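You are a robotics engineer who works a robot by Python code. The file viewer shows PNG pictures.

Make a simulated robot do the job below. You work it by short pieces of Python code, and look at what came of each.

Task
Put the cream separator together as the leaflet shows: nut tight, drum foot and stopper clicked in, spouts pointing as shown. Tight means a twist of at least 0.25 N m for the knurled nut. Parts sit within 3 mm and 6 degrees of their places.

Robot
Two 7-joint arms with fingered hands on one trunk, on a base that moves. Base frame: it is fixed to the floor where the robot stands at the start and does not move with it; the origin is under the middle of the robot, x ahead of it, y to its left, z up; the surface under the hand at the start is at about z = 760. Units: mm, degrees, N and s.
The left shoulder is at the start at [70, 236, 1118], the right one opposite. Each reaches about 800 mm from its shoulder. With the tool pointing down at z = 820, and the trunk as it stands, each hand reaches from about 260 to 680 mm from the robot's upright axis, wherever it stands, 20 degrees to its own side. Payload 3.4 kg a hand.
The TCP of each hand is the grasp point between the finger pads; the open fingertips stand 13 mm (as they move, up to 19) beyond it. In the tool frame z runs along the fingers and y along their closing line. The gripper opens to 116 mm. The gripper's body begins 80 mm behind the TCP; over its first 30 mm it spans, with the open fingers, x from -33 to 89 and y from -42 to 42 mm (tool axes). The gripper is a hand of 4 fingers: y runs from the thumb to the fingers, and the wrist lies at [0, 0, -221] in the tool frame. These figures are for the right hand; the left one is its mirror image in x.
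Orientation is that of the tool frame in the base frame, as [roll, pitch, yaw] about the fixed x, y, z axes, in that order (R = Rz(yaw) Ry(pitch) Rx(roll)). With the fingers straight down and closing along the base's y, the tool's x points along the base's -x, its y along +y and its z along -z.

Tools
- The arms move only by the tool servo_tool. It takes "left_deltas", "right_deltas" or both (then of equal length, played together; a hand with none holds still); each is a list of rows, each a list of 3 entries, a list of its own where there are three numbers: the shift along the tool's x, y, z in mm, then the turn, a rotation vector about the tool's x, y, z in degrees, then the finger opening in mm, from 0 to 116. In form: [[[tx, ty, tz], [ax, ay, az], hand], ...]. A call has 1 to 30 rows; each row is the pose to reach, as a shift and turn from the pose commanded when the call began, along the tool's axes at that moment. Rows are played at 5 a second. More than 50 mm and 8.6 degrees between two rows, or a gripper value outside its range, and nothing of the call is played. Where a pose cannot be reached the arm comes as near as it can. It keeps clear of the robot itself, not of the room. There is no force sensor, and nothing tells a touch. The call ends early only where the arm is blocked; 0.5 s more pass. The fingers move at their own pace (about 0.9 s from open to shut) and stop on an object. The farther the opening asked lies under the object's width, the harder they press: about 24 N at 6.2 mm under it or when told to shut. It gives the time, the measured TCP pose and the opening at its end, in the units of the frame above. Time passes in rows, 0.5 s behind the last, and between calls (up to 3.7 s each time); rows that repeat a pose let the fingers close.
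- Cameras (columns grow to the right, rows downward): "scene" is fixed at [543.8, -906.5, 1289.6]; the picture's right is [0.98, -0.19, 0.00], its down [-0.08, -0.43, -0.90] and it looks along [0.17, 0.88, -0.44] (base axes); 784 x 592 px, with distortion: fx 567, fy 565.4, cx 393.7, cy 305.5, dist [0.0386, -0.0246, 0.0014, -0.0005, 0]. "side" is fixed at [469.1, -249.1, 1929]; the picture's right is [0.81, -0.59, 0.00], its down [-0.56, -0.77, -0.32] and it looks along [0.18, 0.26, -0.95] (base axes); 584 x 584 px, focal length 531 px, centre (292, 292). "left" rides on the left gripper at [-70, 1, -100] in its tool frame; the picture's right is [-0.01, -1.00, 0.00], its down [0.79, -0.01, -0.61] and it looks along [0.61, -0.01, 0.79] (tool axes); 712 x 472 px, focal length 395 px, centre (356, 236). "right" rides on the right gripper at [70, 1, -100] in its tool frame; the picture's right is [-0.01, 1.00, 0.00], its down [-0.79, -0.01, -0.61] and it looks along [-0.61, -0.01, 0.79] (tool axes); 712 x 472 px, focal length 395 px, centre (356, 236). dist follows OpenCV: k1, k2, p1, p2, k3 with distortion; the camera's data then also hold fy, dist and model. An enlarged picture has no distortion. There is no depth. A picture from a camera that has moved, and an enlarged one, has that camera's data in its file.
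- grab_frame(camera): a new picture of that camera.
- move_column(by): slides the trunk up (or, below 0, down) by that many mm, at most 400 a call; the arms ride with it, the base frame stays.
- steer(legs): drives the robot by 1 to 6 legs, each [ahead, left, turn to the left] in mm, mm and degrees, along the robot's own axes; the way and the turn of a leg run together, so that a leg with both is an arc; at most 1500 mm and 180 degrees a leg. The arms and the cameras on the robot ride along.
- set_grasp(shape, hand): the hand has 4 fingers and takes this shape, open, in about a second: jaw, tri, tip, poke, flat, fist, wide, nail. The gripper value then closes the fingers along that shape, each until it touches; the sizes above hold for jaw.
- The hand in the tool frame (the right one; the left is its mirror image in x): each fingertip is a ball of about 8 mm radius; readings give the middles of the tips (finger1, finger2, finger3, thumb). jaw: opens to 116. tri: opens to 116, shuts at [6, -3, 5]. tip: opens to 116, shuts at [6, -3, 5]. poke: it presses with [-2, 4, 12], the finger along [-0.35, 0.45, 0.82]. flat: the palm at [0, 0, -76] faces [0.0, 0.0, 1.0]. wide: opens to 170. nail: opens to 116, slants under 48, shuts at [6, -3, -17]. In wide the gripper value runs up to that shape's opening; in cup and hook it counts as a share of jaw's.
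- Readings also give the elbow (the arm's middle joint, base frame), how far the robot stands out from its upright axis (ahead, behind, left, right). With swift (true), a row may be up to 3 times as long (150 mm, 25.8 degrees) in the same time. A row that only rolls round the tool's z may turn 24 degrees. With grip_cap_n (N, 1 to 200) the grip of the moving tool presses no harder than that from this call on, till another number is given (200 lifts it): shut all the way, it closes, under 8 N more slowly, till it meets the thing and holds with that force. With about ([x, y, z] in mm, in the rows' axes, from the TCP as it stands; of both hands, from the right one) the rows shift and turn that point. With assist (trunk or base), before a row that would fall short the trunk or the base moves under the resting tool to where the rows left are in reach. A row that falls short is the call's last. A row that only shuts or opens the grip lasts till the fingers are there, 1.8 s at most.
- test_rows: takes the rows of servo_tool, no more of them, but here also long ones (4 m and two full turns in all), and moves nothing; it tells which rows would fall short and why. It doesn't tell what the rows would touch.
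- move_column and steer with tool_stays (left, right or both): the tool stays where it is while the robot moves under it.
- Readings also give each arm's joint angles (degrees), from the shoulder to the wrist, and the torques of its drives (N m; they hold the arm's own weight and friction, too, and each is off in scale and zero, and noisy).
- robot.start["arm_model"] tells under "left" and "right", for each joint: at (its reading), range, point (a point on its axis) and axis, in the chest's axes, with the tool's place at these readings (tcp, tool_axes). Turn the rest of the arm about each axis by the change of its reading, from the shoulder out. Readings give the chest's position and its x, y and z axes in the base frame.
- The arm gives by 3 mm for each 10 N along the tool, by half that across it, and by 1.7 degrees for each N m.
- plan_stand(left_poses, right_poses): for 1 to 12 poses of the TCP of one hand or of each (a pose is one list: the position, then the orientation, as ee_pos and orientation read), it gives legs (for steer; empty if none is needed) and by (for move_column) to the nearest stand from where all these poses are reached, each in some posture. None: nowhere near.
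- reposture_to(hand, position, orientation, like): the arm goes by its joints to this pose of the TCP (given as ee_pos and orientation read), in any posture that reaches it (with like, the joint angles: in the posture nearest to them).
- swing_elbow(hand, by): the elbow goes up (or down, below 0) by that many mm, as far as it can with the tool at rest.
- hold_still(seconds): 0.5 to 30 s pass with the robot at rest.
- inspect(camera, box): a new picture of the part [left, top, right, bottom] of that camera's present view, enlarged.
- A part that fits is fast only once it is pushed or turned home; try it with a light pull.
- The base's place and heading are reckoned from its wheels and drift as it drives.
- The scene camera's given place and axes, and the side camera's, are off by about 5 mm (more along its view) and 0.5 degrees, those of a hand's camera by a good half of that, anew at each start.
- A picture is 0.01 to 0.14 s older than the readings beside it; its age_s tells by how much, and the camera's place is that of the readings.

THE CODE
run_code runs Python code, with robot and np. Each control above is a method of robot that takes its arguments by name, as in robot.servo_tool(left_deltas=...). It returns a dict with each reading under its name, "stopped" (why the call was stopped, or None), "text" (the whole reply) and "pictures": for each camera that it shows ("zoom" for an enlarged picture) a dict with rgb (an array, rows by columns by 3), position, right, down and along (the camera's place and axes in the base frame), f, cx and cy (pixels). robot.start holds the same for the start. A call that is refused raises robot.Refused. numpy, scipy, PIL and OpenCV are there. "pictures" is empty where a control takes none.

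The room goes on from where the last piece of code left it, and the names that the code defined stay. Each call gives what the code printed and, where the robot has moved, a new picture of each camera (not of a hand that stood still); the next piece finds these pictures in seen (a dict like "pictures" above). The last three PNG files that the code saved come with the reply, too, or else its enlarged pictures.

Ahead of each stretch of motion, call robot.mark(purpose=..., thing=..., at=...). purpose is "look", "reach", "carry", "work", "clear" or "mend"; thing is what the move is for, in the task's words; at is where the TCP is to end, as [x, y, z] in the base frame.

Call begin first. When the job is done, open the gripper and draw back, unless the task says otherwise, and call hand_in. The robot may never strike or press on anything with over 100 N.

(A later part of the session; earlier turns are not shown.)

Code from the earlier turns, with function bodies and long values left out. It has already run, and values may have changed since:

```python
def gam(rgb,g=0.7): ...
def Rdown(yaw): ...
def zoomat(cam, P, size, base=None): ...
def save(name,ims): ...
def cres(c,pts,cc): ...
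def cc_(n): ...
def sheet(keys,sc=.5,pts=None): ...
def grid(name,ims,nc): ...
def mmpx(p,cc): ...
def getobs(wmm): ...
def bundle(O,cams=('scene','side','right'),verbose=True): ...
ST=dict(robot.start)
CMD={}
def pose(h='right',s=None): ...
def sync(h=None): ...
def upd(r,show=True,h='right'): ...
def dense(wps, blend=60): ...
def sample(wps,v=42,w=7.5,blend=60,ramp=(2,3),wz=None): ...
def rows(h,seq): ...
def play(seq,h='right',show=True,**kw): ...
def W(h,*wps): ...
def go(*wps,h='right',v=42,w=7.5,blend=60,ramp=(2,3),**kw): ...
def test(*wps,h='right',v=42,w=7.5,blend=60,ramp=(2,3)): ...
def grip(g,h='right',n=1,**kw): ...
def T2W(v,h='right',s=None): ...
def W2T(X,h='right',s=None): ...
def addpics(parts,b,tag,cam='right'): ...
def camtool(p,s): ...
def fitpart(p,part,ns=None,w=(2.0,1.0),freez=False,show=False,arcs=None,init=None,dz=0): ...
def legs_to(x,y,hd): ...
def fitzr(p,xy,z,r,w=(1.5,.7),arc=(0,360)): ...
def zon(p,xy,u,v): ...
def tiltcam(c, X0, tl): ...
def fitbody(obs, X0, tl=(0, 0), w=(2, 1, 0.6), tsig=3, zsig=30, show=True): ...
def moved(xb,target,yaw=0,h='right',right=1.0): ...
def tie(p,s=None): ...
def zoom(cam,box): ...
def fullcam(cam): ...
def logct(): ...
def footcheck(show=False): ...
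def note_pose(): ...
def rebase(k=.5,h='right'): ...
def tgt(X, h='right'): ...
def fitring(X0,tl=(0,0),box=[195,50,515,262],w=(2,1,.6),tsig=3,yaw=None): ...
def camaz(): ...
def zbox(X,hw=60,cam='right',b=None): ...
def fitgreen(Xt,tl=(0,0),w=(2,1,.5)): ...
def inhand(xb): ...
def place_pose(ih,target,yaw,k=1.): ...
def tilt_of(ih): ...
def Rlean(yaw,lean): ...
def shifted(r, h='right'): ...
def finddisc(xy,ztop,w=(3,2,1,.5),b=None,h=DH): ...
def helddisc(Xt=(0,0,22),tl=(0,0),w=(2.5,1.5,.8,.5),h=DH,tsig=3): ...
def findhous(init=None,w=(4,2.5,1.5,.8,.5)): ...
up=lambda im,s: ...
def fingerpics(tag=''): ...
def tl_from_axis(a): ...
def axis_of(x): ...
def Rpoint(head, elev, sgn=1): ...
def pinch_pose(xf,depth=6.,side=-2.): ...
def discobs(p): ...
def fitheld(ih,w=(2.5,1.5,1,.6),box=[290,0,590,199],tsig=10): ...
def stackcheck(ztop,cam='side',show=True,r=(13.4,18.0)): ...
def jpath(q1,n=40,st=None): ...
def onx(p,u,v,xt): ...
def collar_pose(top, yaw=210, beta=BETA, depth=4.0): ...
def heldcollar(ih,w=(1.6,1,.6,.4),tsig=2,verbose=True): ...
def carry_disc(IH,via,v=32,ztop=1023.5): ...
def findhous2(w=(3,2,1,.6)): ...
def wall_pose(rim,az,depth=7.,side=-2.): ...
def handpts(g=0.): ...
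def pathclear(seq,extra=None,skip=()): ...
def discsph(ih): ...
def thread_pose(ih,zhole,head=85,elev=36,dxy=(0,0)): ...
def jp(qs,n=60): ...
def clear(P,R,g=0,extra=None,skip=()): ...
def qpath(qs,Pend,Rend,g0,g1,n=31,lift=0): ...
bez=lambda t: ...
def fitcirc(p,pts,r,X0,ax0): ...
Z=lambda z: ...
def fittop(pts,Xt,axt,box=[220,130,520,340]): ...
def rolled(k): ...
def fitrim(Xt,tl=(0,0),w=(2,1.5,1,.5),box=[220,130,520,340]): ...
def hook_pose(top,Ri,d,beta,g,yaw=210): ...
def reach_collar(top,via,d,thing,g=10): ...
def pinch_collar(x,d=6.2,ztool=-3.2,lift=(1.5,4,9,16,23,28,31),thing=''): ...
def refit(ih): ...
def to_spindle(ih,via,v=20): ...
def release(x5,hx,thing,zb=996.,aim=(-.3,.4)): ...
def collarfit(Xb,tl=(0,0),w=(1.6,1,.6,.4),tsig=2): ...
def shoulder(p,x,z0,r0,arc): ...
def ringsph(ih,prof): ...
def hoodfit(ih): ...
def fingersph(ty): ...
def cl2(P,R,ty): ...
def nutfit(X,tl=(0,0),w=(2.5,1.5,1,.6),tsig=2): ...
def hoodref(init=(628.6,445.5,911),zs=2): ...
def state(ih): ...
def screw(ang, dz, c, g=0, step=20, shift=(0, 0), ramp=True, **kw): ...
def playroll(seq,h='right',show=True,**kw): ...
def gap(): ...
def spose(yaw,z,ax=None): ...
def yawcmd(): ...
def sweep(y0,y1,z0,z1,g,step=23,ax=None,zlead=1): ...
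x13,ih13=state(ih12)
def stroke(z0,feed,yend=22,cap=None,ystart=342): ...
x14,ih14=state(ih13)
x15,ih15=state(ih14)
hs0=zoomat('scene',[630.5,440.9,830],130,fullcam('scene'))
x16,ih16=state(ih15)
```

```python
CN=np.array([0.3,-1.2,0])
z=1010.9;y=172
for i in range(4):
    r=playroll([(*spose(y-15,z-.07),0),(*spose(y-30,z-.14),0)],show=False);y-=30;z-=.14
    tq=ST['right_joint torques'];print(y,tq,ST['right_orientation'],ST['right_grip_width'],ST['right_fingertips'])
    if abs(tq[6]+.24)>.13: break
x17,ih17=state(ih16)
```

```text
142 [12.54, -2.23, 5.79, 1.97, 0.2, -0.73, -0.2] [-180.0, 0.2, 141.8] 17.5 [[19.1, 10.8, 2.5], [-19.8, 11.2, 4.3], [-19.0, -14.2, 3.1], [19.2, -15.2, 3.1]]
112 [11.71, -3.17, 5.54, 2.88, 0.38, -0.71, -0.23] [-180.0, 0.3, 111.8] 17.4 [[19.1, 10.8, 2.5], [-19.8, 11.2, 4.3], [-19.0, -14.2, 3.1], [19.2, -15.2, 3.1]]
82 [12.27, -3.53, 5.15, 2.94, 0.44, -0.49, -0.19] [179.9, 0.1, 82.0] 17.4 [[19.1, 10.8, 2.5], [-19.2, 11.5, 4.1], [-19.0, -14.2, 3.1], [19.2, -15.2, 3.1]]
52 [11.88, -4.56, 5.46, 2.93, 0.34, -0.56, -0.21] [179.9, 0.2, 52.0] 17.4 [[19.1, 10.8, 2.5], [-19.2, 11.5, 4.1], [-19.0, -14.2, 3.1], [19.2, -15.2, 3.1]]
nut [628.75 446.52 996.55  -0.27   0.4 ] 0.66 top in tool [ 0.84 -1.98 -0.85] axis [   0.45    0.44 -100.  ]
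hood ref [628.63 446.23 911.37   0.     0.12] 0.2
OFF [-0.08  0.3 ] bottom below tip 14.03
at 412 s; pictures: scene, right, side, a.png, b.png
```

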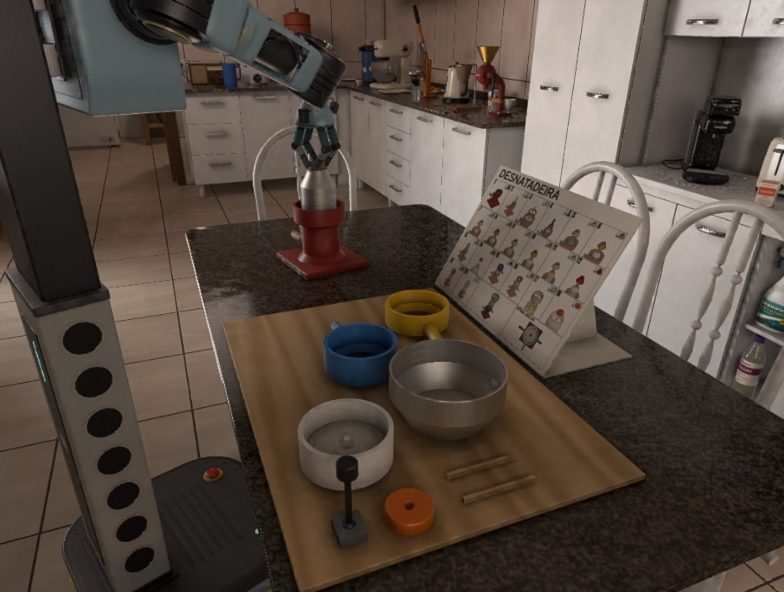

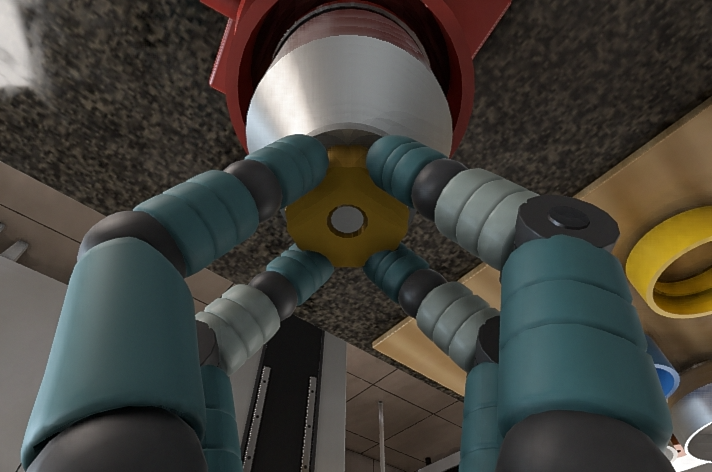

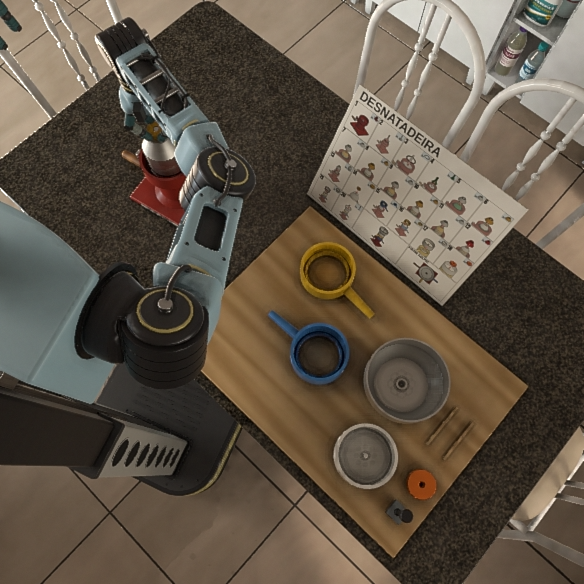

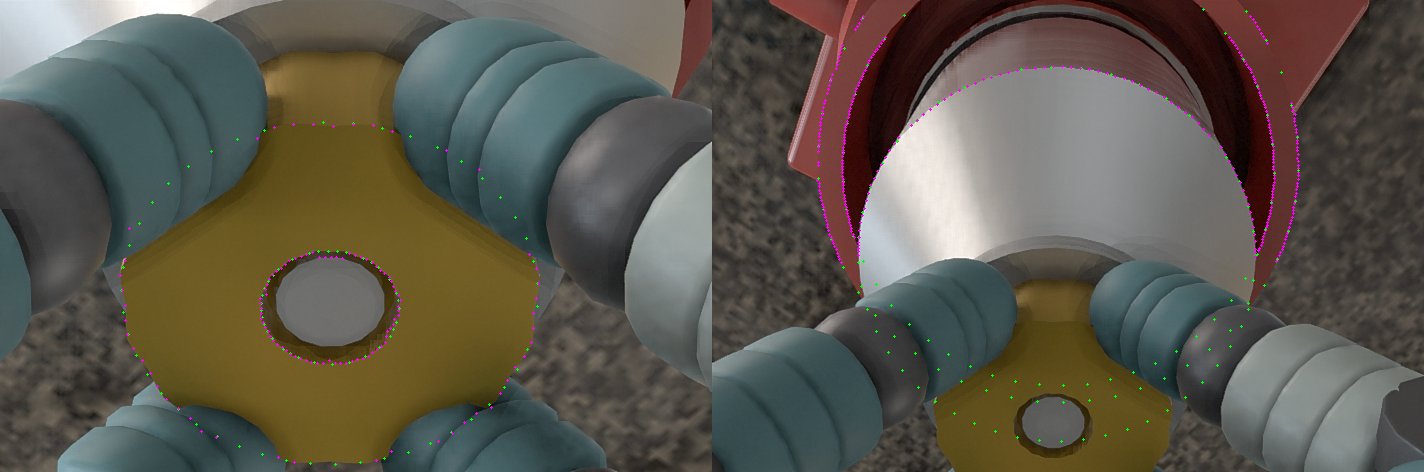

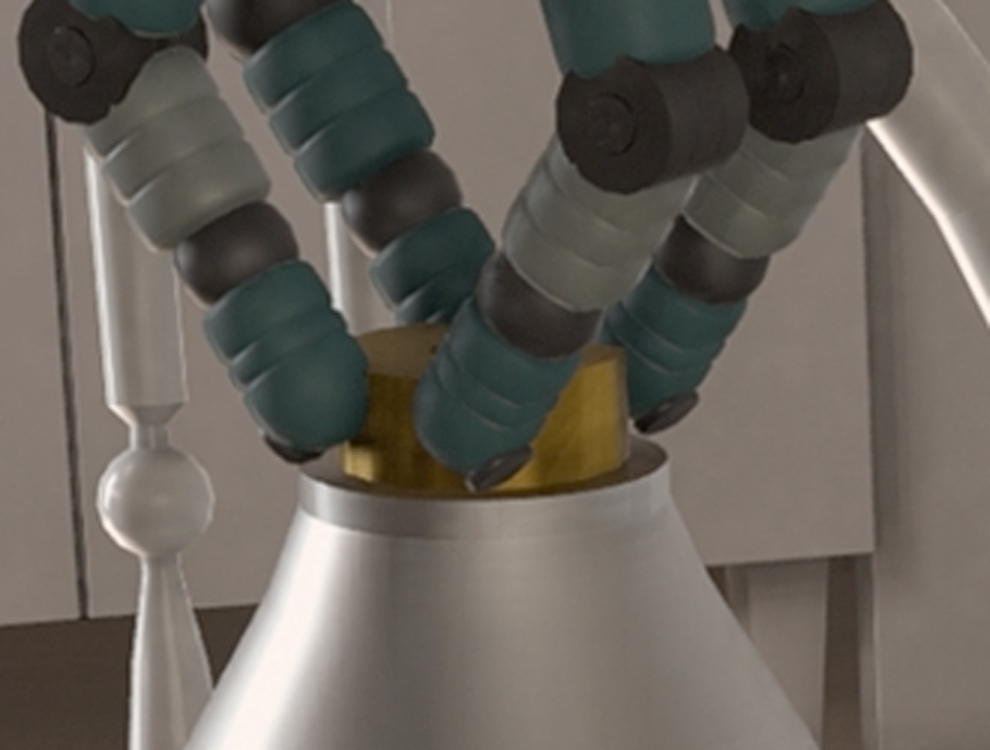

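```python
CN=np.array([0.3,-1.5,0])
for i in range(1):
    r=playroll([(*spose(y-17,z-.07),0),(*spose(y-34,z-.14),0)],show=True);y-=34;z-=.14
    tq=ST['right_joint torques'];print(y,tq,ST['right_orientation'],ST['right_grip_width'],ST['right_fingertips'])
x18,ih18=state(ih17)
```

```text
t 413.5 stop None right [ 629.8  443.  1009.9] [179.7, -0.2, 18.2] w 17.8 | err [ 0.47 -0.98 -0.3 ] [-0.22 -0.28  0.2 ]
  q [63.3, -10.0, -68.2, 57.4, 53.2, -96.0, 162.9] tq [12.37, -3.69, 5.52, 3.68, 0.16, -0.12, -0.21] elb [604.4, 139.2, 1218.4] chest [259.8, 122.4, 1329.2]
  tips [[18.7, 12.0, 3.5], [-18.6, 10.5, 3.8], [-19.0, -14.2, 3.1], [19.2, -15.2, 3.1]]
18 [12.37, -3.69, 5.52, 3.68, 0.16, -0.12, -0.21] [179.7, -0.2, 18.2] 17.8 [[18.7, 12.0, 3.5], [-18.6, 10.5, 3.8], [-19.0, -14.2, 3.1], [19.2, -15.2, 3.1]]
nut [629.92 445.17 995.76  -0.17   0.33] 0.63 top in tool [ 0.89 -2.03 -0.87] axis [  0.99   0.41 -99.99]
hood ref [629.74 445.05 910.61   0.     0.  ] 0.27
OFF [0.18 0.13] bottom below tip 14.06
at 413 s; pictures: scene, right, side, a.png, b.png
```

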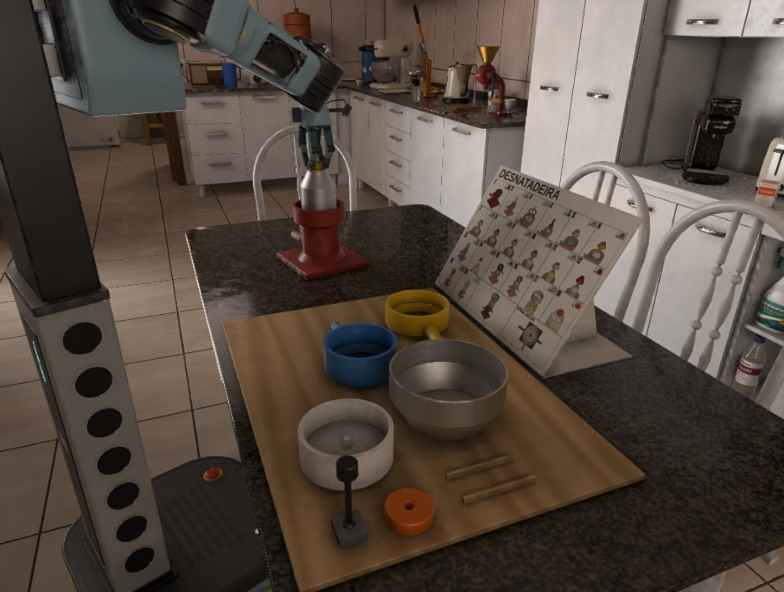

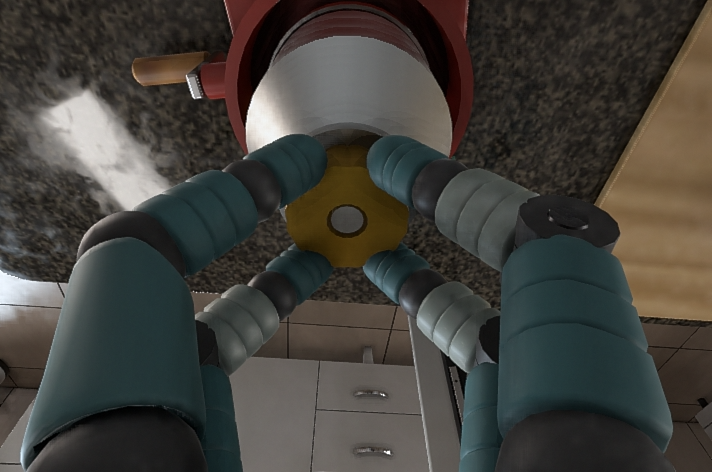

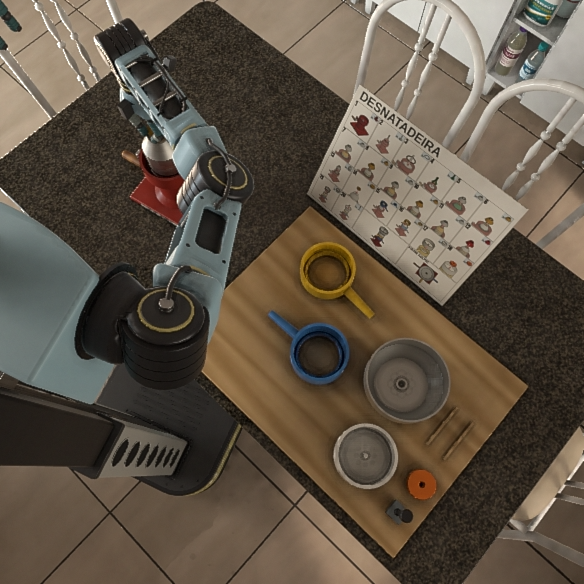

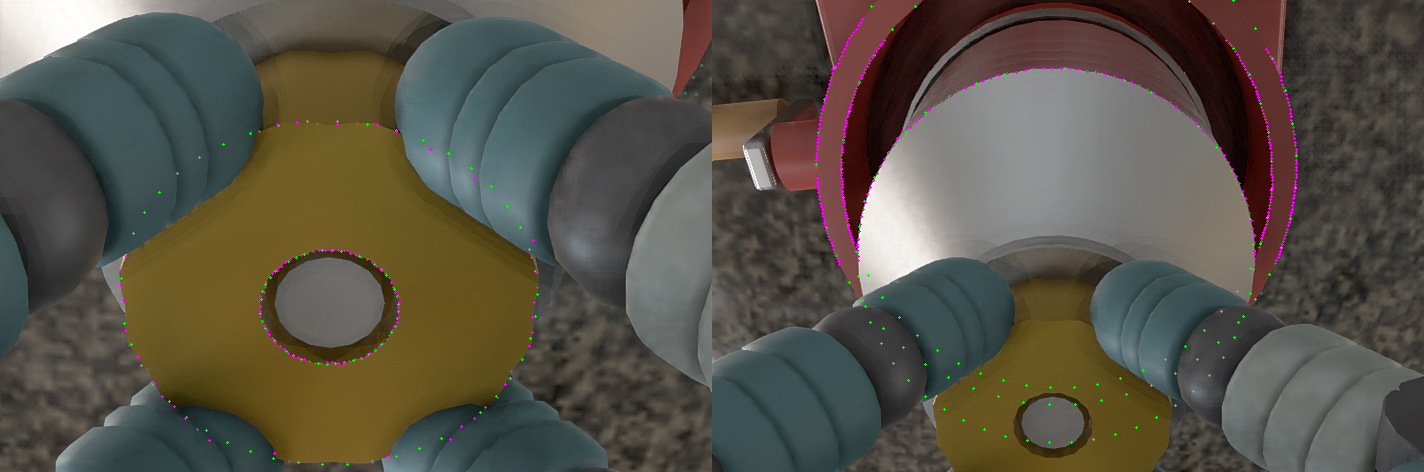

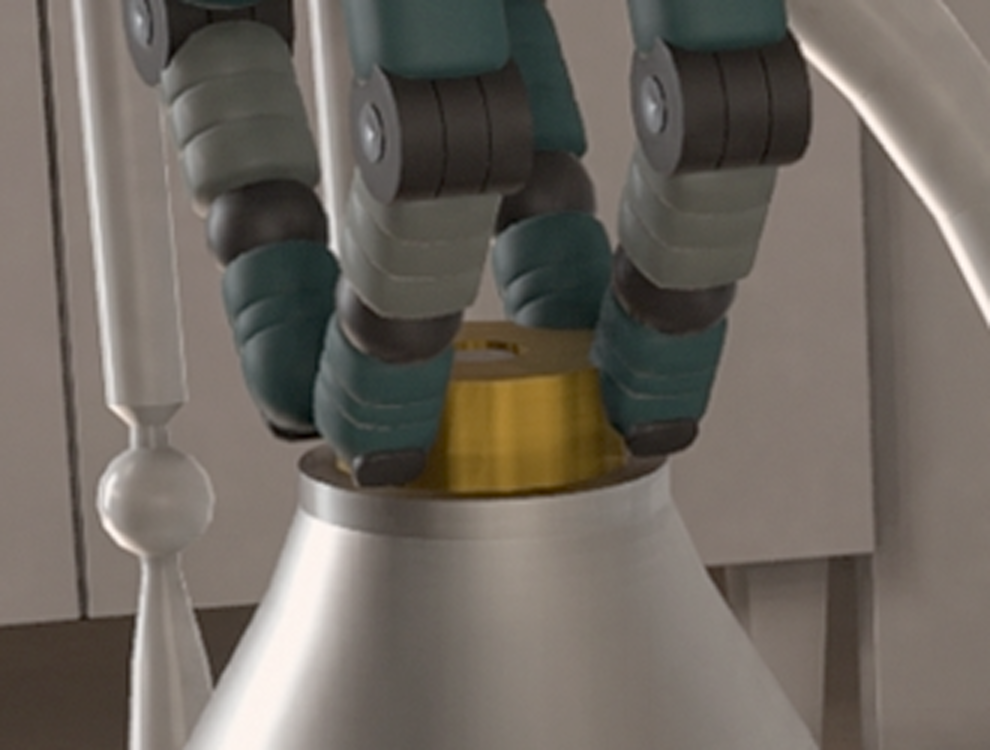

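```python
tipA=zoom('right',[315,190,380,250]);
CN=np.array([0.3,-1.0,0])
z=1010.3;y0=yawcmd()%360;P0,R0=CMD['right']
seq=[(P0,R0,36),(*spose(y0,z),36)]+sweep(y0,220,z,z,36);y=220
playroll(seq)
tipB=zoom('right',[315,190,380,250])
x19,ih19=state(ih18)
a=zoomat('scene',[630.5,440.9,998],28,fullcam('scene'))
save('c.png',[tipA['rgb'],tipB['rgb']])
```

```text
t 417.4 stop None right [ 627.6  445.6 1010.9] [-179.8, 0.1, -139.9] w 37.2 | err [-1.14 -0.86  0.6 ] [-0.09 -0.21  0.1 ]
  q [73.5, -8.0, -84.5, 56.6, 71.8, -87.3, -35.2] tq [13.41, -2.3, 5.55, 1.43, 0.03, -0.22, -0.29] elb [625.7, 140.3, 1257.6] chest [259.7, 121.8, 1330.4]
  tips [[18.5, 25.9, 4.2], [-18.6, 26.2, 4.2], [-19.0, -26.2, 5.2], [18.3, -26.1, 4.6]]
nut [627.69 445.14 995.86  -0.06  -0.11] 0.7 top in tool [ 0.24 -0.38  0.04] axis [  -0.1    -0.15 -100.  ]
hood ref [627.91 445.23 910.62   0.25  -0.  ] 0.27
OFF [-0.21  0.34] bottom below tip 13.96
at 417 s; pictures: scene, right, side, a.png, b.png, c.png
```

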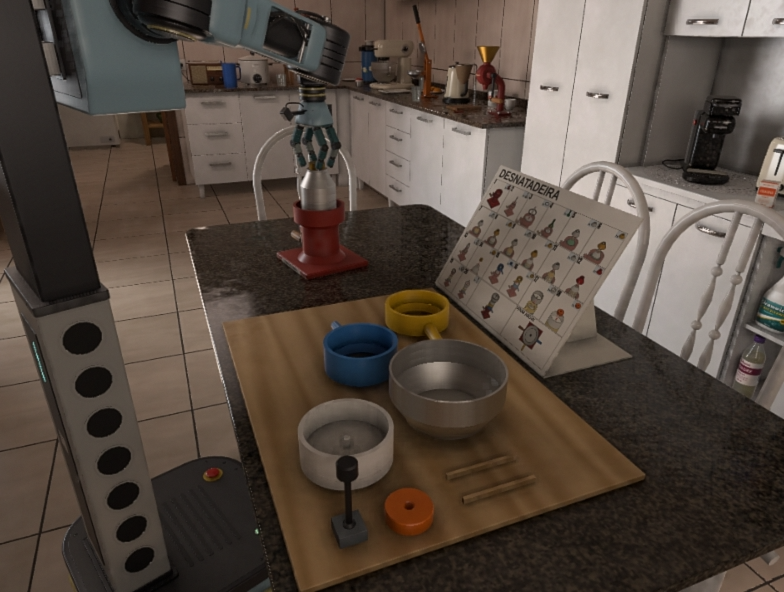

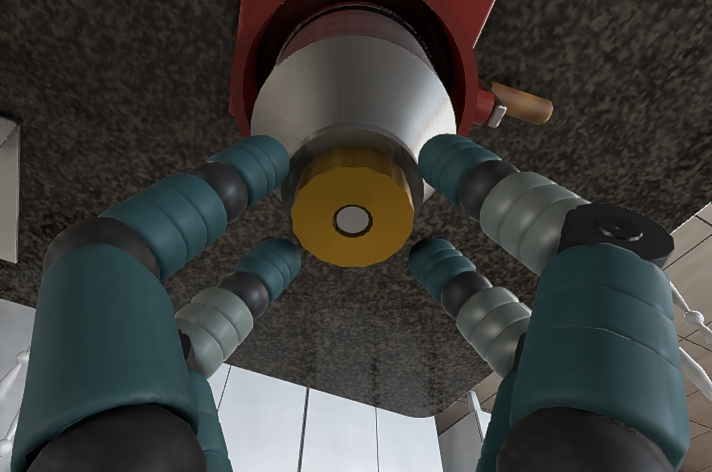

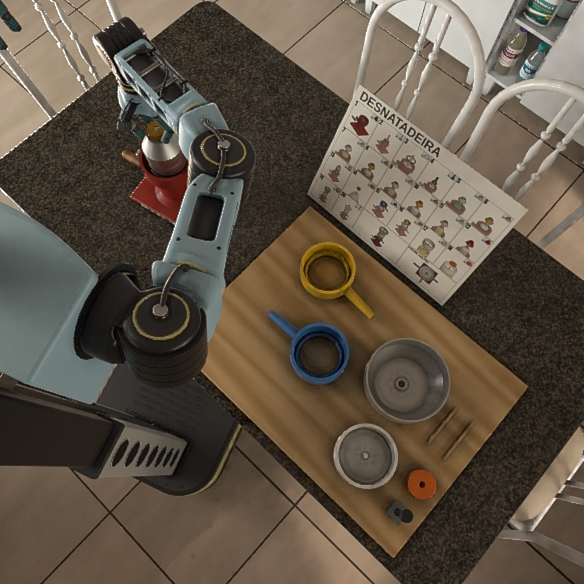

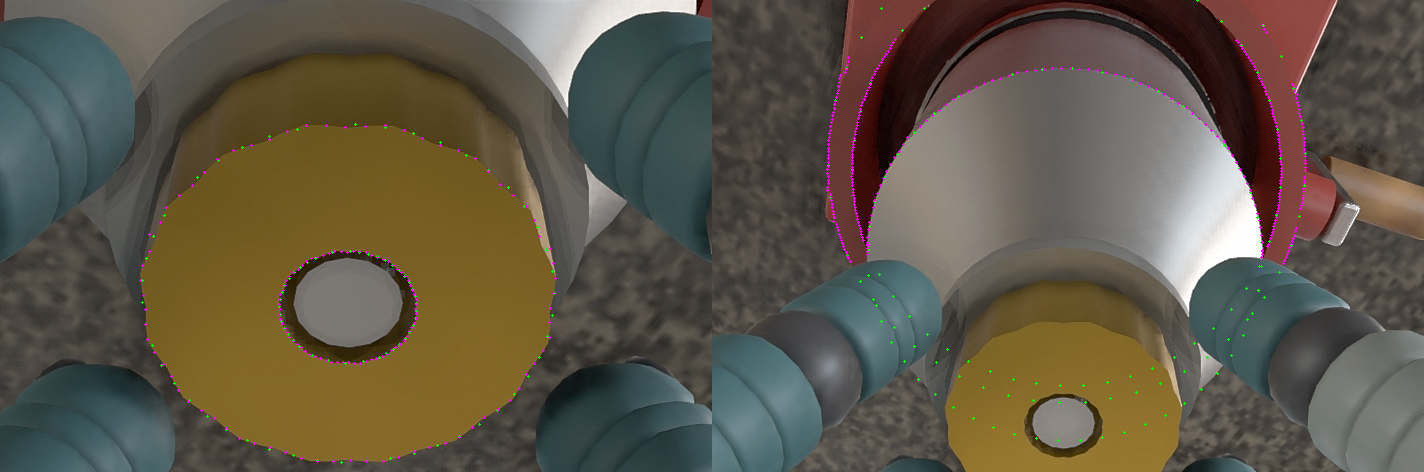

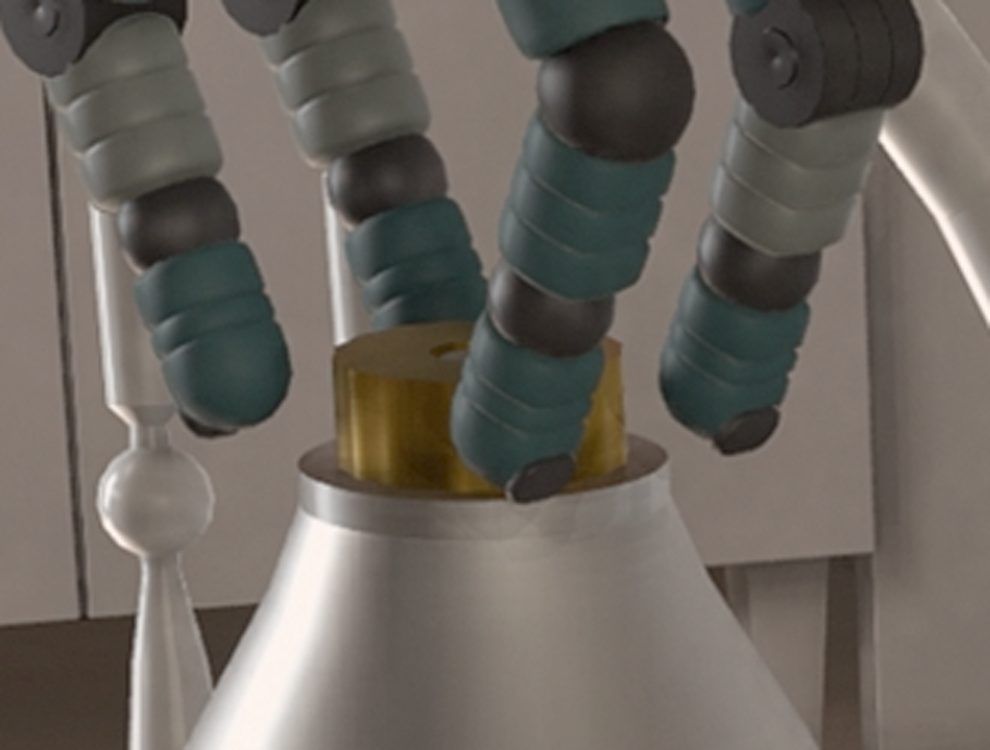

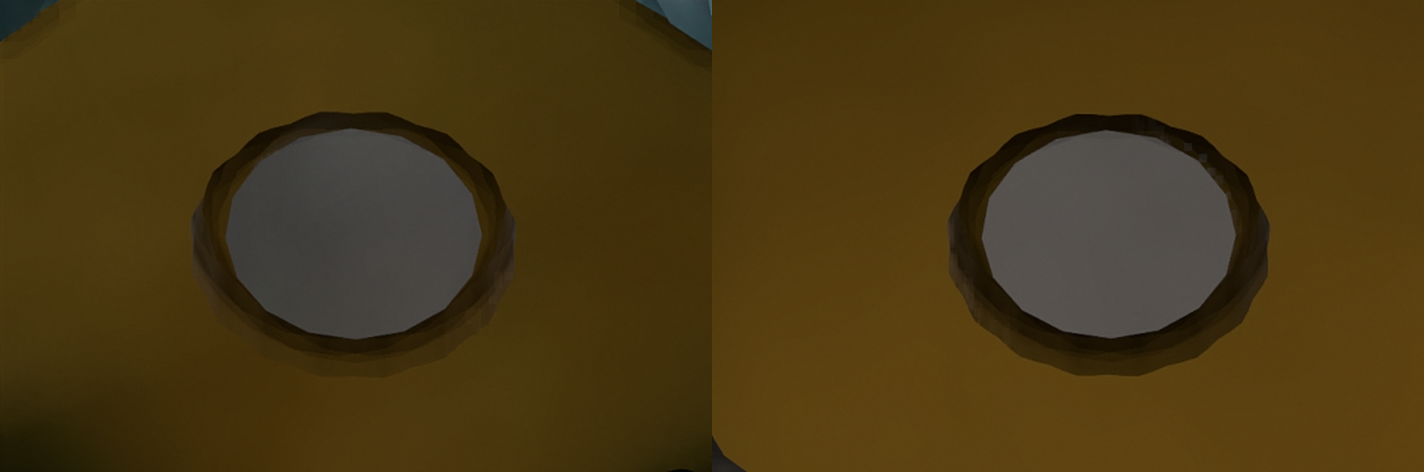

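```python
CN=np.array([0.6,-1.0,0]);z=1010.2
P,R=spose(y,z)
seq=[(P,R,0)]*3+[(*spose(y-17,z-.05),0),(*spose(y-33.75,z-.1),0)];y-=33.75;z-=.1
playroll(seq)
tipC=zoom('right',[315,190,380,250])
x20,ih20=state(ih19)
save('c.png',[tipB['rgb'],tipC['rgb']])
```

```text
t 419.7 stop None right [ 629.3  446.5 1010.7] [-179.9, 0.2, -173.6] w 16.1 | err [-0.34 -0.06  0.6 ] [-0.08 -0.21  0.15]
  q [71.5, -8.3, -81.3, 56.3, 68.3, -88.9, -2.2] tq [15.0, -3.67, 6.35, 1.71, 0.01, -0.26, -0.2] elb [623.0, 140.3, 1249.1] chest [259.9, 122.1, 1330.4]
  tips [[19.1, 13.6, 2.4], [-19.3, 11.9, 2.0], [-19.5, -11.9, 3.1], [19.8, -11.6, 1.9]]
nut [628.41 446.26 996.57   0.13  -0.53] 0.54 top in tool [ 1.05 -0.16 -0.87] axis [   0.6    -0.29 -100.  ]
hood ref [628.84 446.3  911.63   0.31  -0.37] 0.23
OFF [0.21 0.5 ] bottom below tip 14.25
at 420 s; pictures: scene, right, side, a.png, b.png, c.png
```

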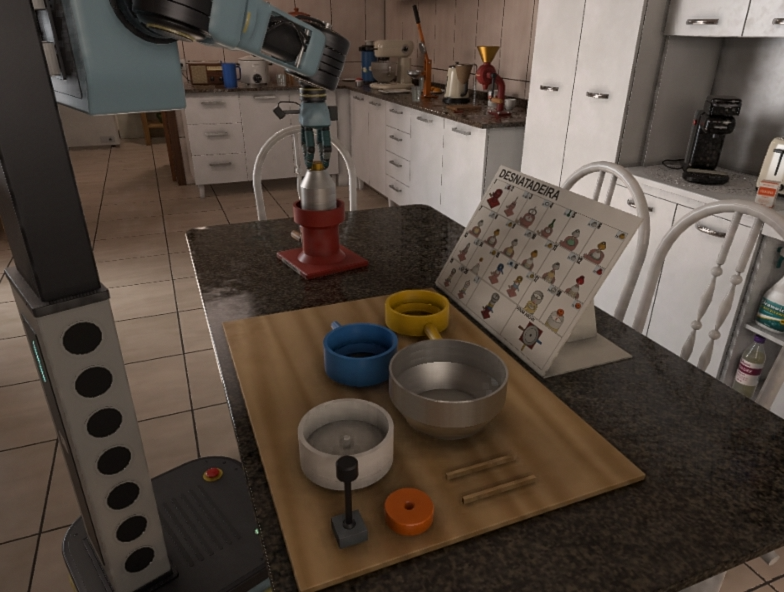

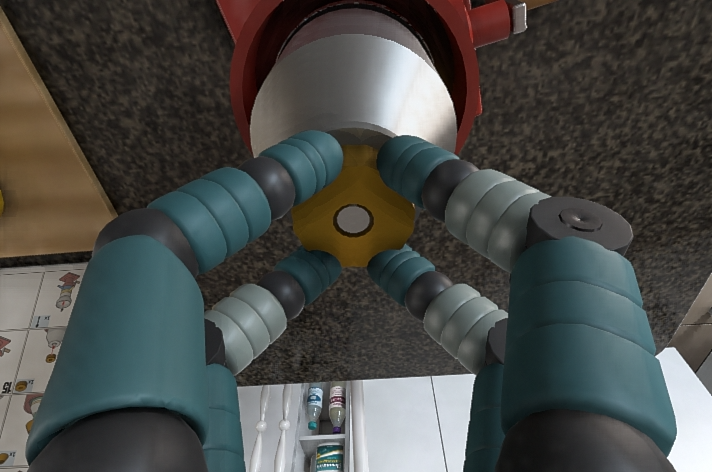

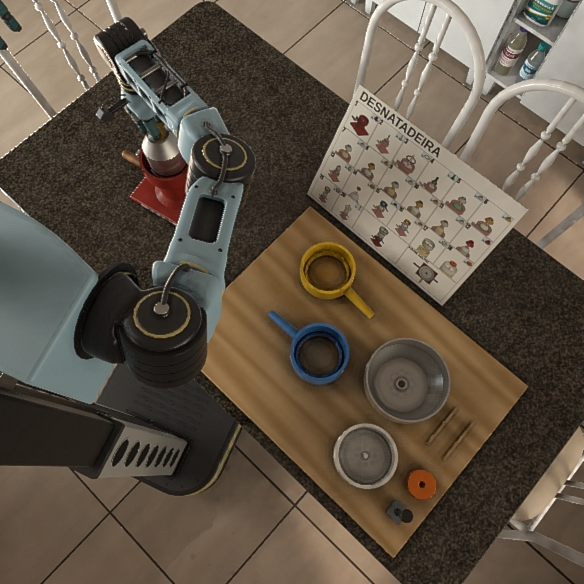

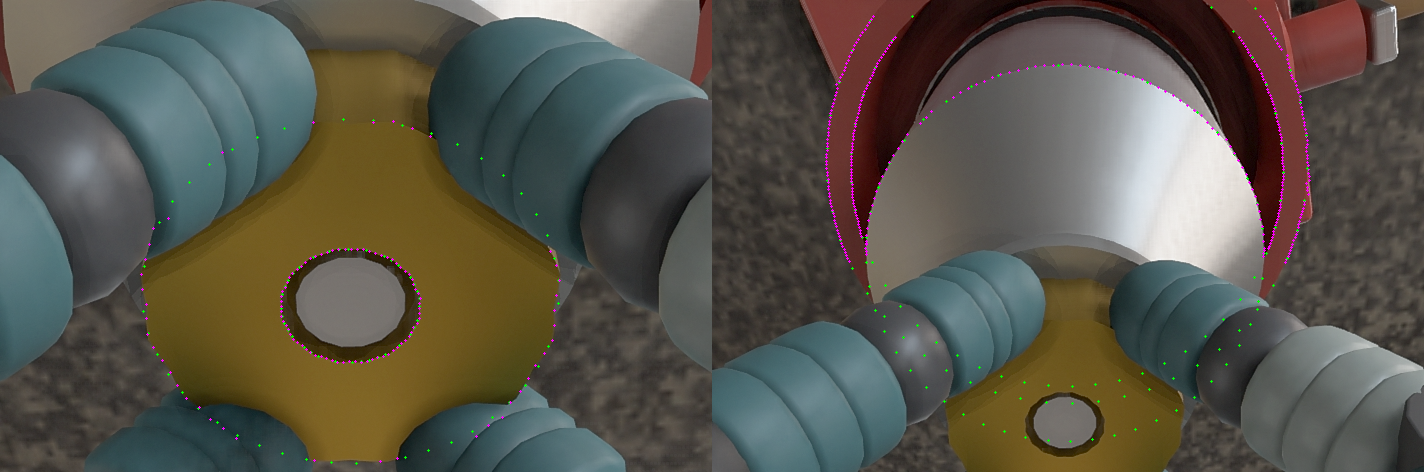

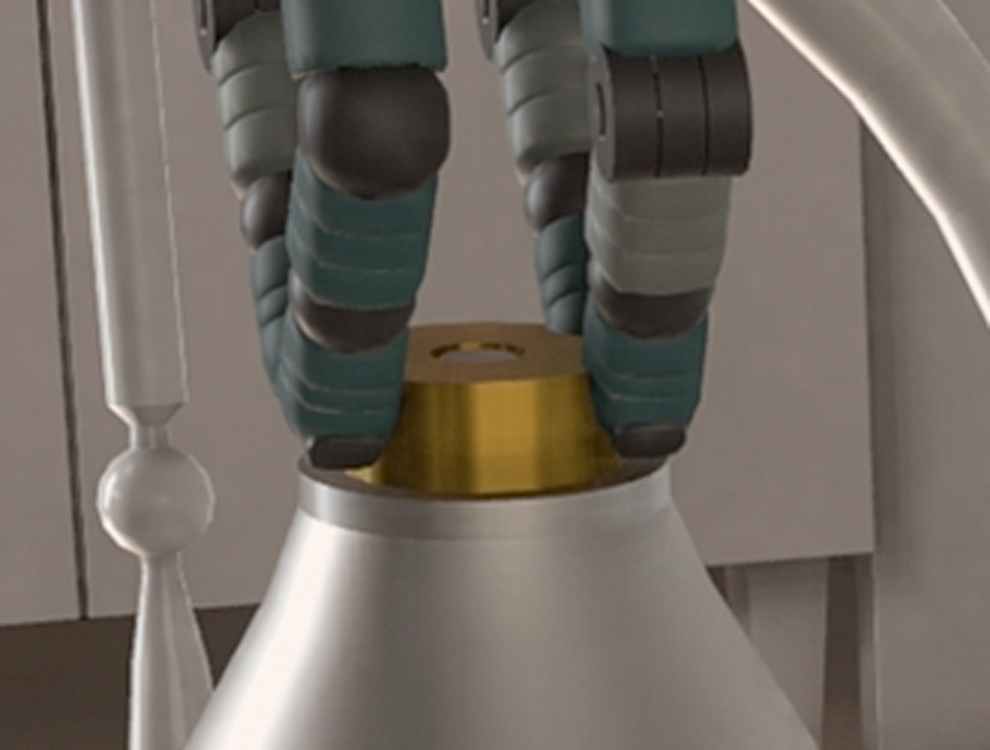

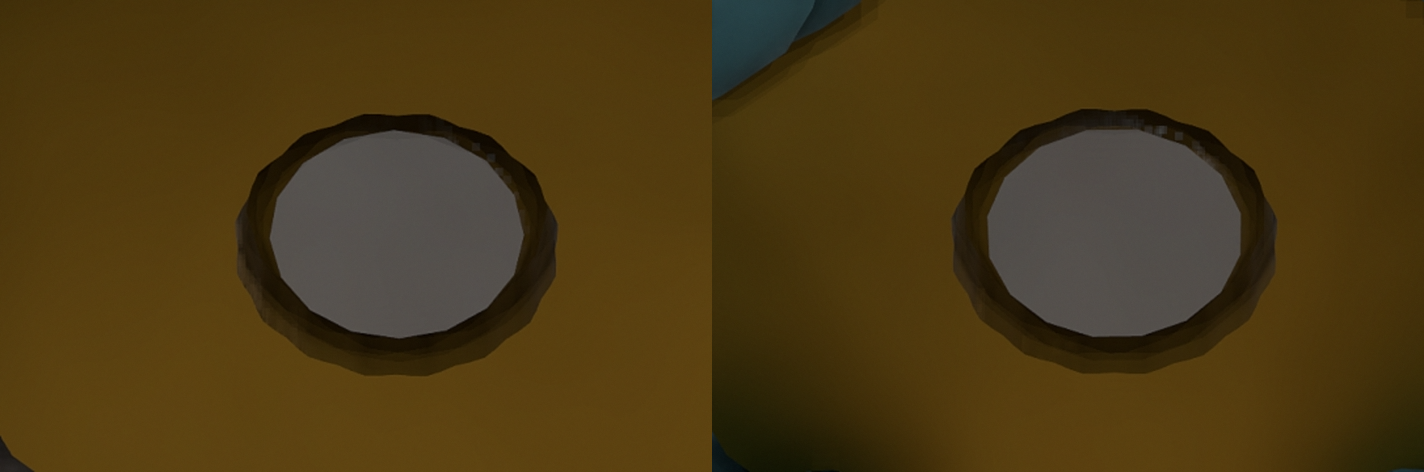

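```python
tips=[]
for i in range(4):
    r=playroll([(*spose(y-17,z-.07),0),(*spose(y-33.75,z-.14),0)],show=False);y-=33.75;z-=.14
    tq=ST['right_joint torques'];print(y,tq,ST['right_orientation'],ST['right_grip_width'],ST['right_fingertips'])
    tips.append(zoom('right',[315,190,380,250]))
    if abs(tq[6]+.22)>.11: break
x21,ih21=state(ih20)
save('c.png',[t['rgb'][60:420,180:600] for t in tips])
```

```text
152.5 [13.39, -2.84, 6.27, 1.3, 0.04, -0.16, 0.09] [-179.9, 0.1, 153.1] 16.0 [[19.5, 13.8, 4.1], [-19.3, 11.9, 2.0], [-19.5, -11.9, 3.1], [19.8, -11.6, 1.9]]
nut [628.49 446.42 996.37  -0.1   -0.5 ] 0.58 top in tool [ 0.9  -0.3  -0.77] axis [   0.68   -0.41 -100.  ]
hood ref [628.73 446.5  911.53   0.    -0.01] 0.3
OFF [-0.23 -0.07] bottom below tip 14.37
at 421 s; pictures: scene, right, side, a.png, b.png, c.png
```

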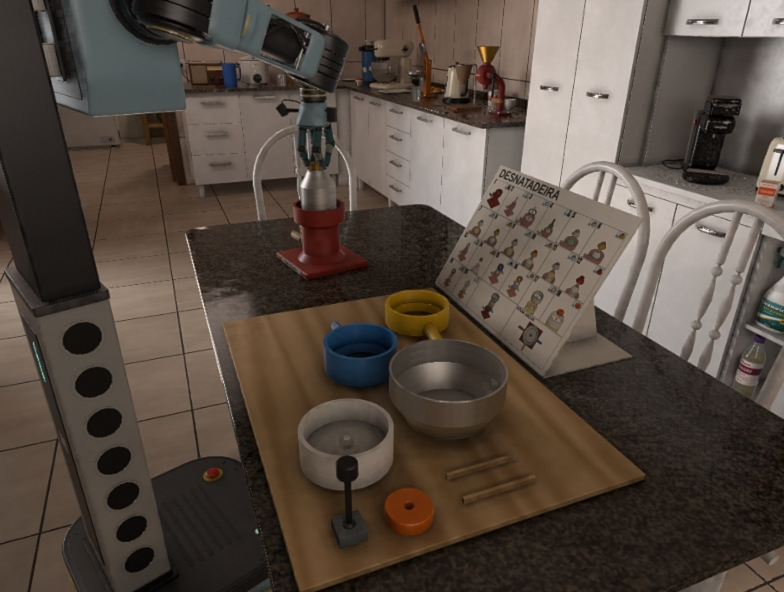

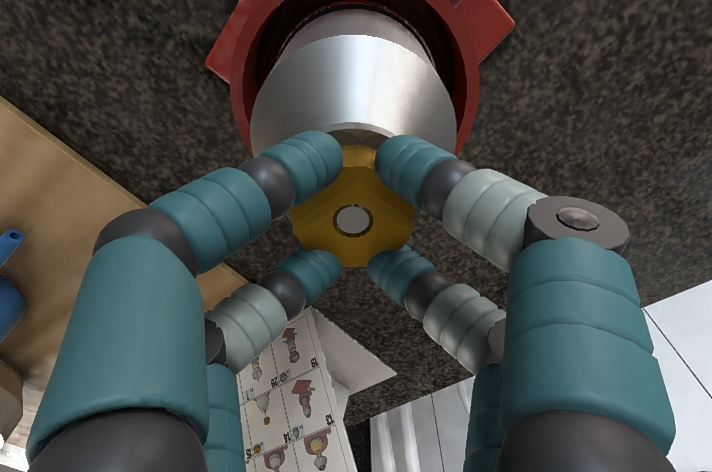

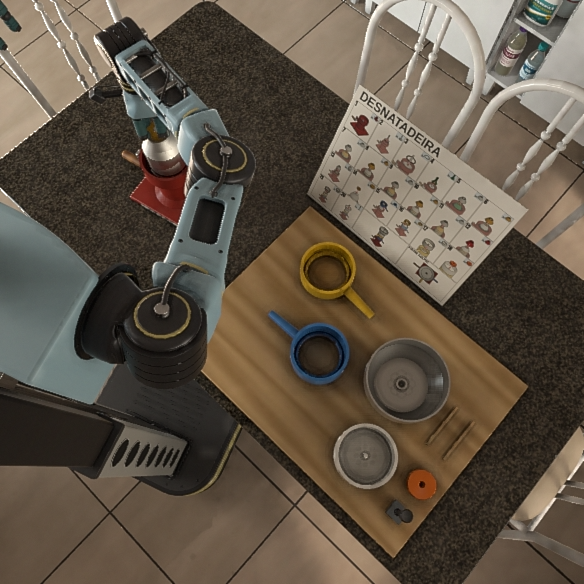

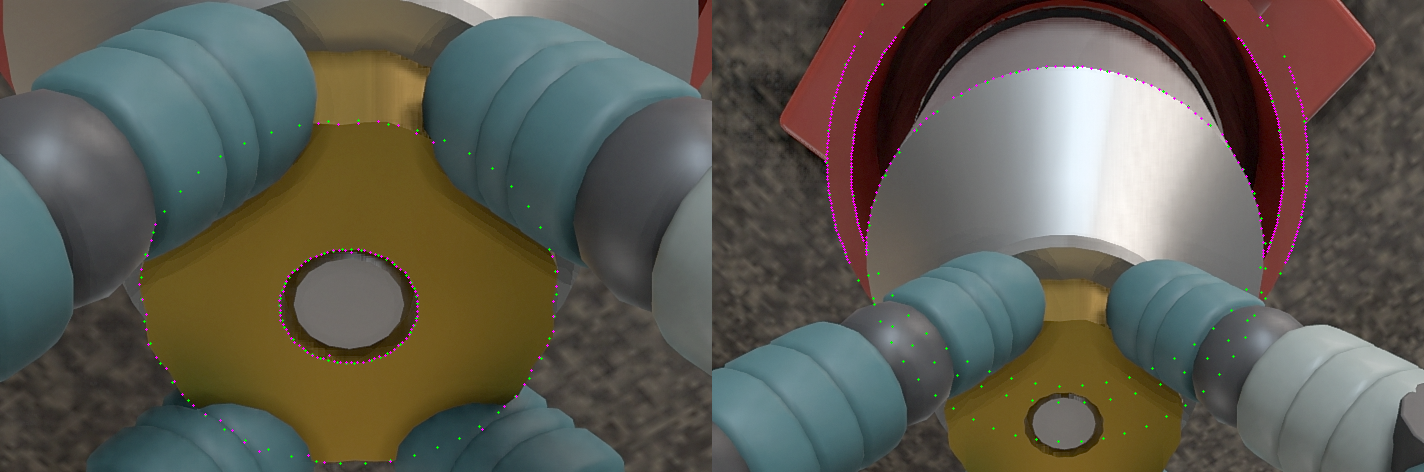

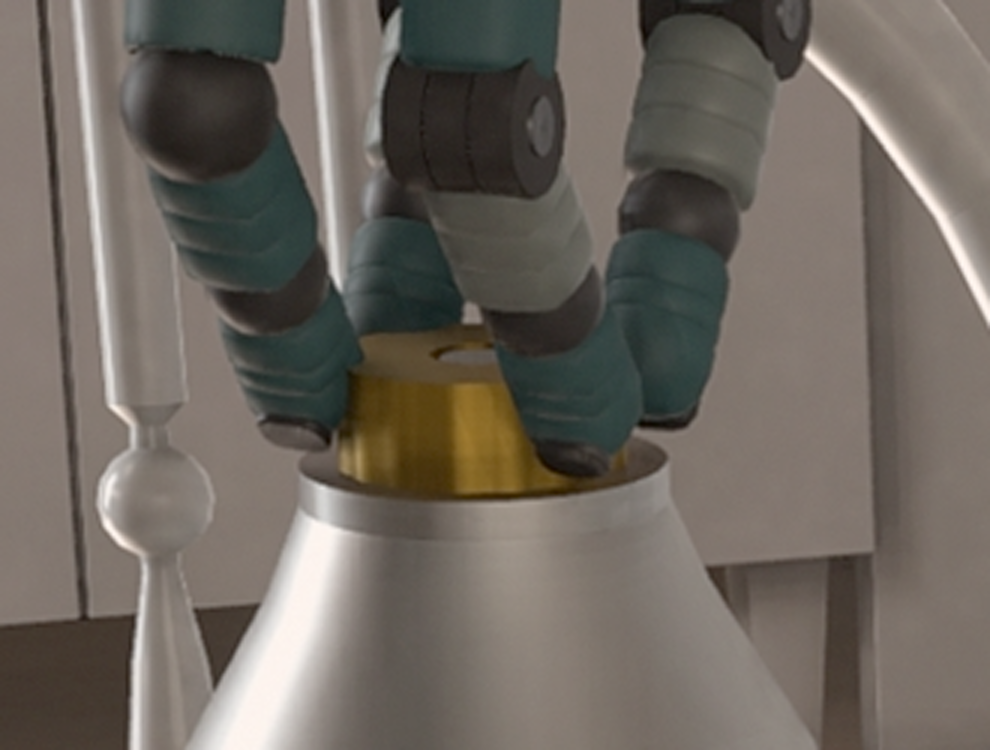

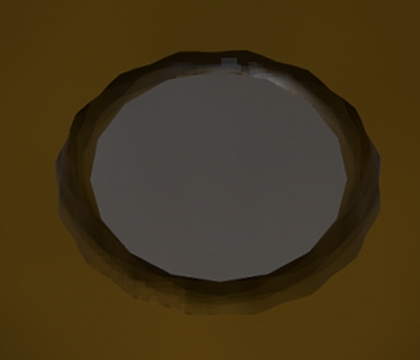

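```python
def phase(p,r_in=True):
    # angle of the 16 facets of the bore's edge and of the spindle tip in the picture
    im=p['rgb'].astype(float);out=[]
    return out
r=playroll([(*spose(y-4,z),0),(*spose(y-8,z),0)],show=True,grip_cap_n=200);y-=8
tq=ST['right_joint torques'];print(y,tq,ST['right_orientation'],ST['right_grip_width'],ST['right_fingertips'])
tips.append(zoom('right',[315,190,380,250]))
hs1=zoomat('scene',[630.5,440.9,830],130,fullcam('scene'))
save('c.png',[gam(t['rgb'][60:420,180:600]) for t in [tipC]+tips])
save('d.png',[hs0['rgb'],hs1['rgb']])
```

```text
t 421.6 stop None right [ 629.4  446.2 1010.5] [-180.0, -0.2, 145.6] w 14.6 | err [-0.82  0.23  0.54] [0.11 0.16 1.1 ]
  q [70.5, -8.4, -79.4, 56.4, 66.4, -90.0, 38.0] tq [13.29, -1.74, 6.19, 1.91, -0.07, -0.21, 0.27] elb [621.4, 140.1, 1245.0] chest [258.8, 122.1, 1328.8]
  tips [[18.7, 14.0, 2.7], [-18.3, 10.2, 1.7], [-19.5, -11.9, 3.1], [20.3, -10.1, 2.4]]
144.5 [13.29, -1.74, 6.19, 1.91, -0.07, -0.21, 0.27] [-180.0, -0.2, 145.6] 14.6 [[18.7, 14.0, 2.7], [-18.3, 10.2, 1.7], [-19.5, -11.9, 3.1], [20.3, -10.1, 2.4]]
at 422 s; pictures: scene, right, side, c.png, d.png
```

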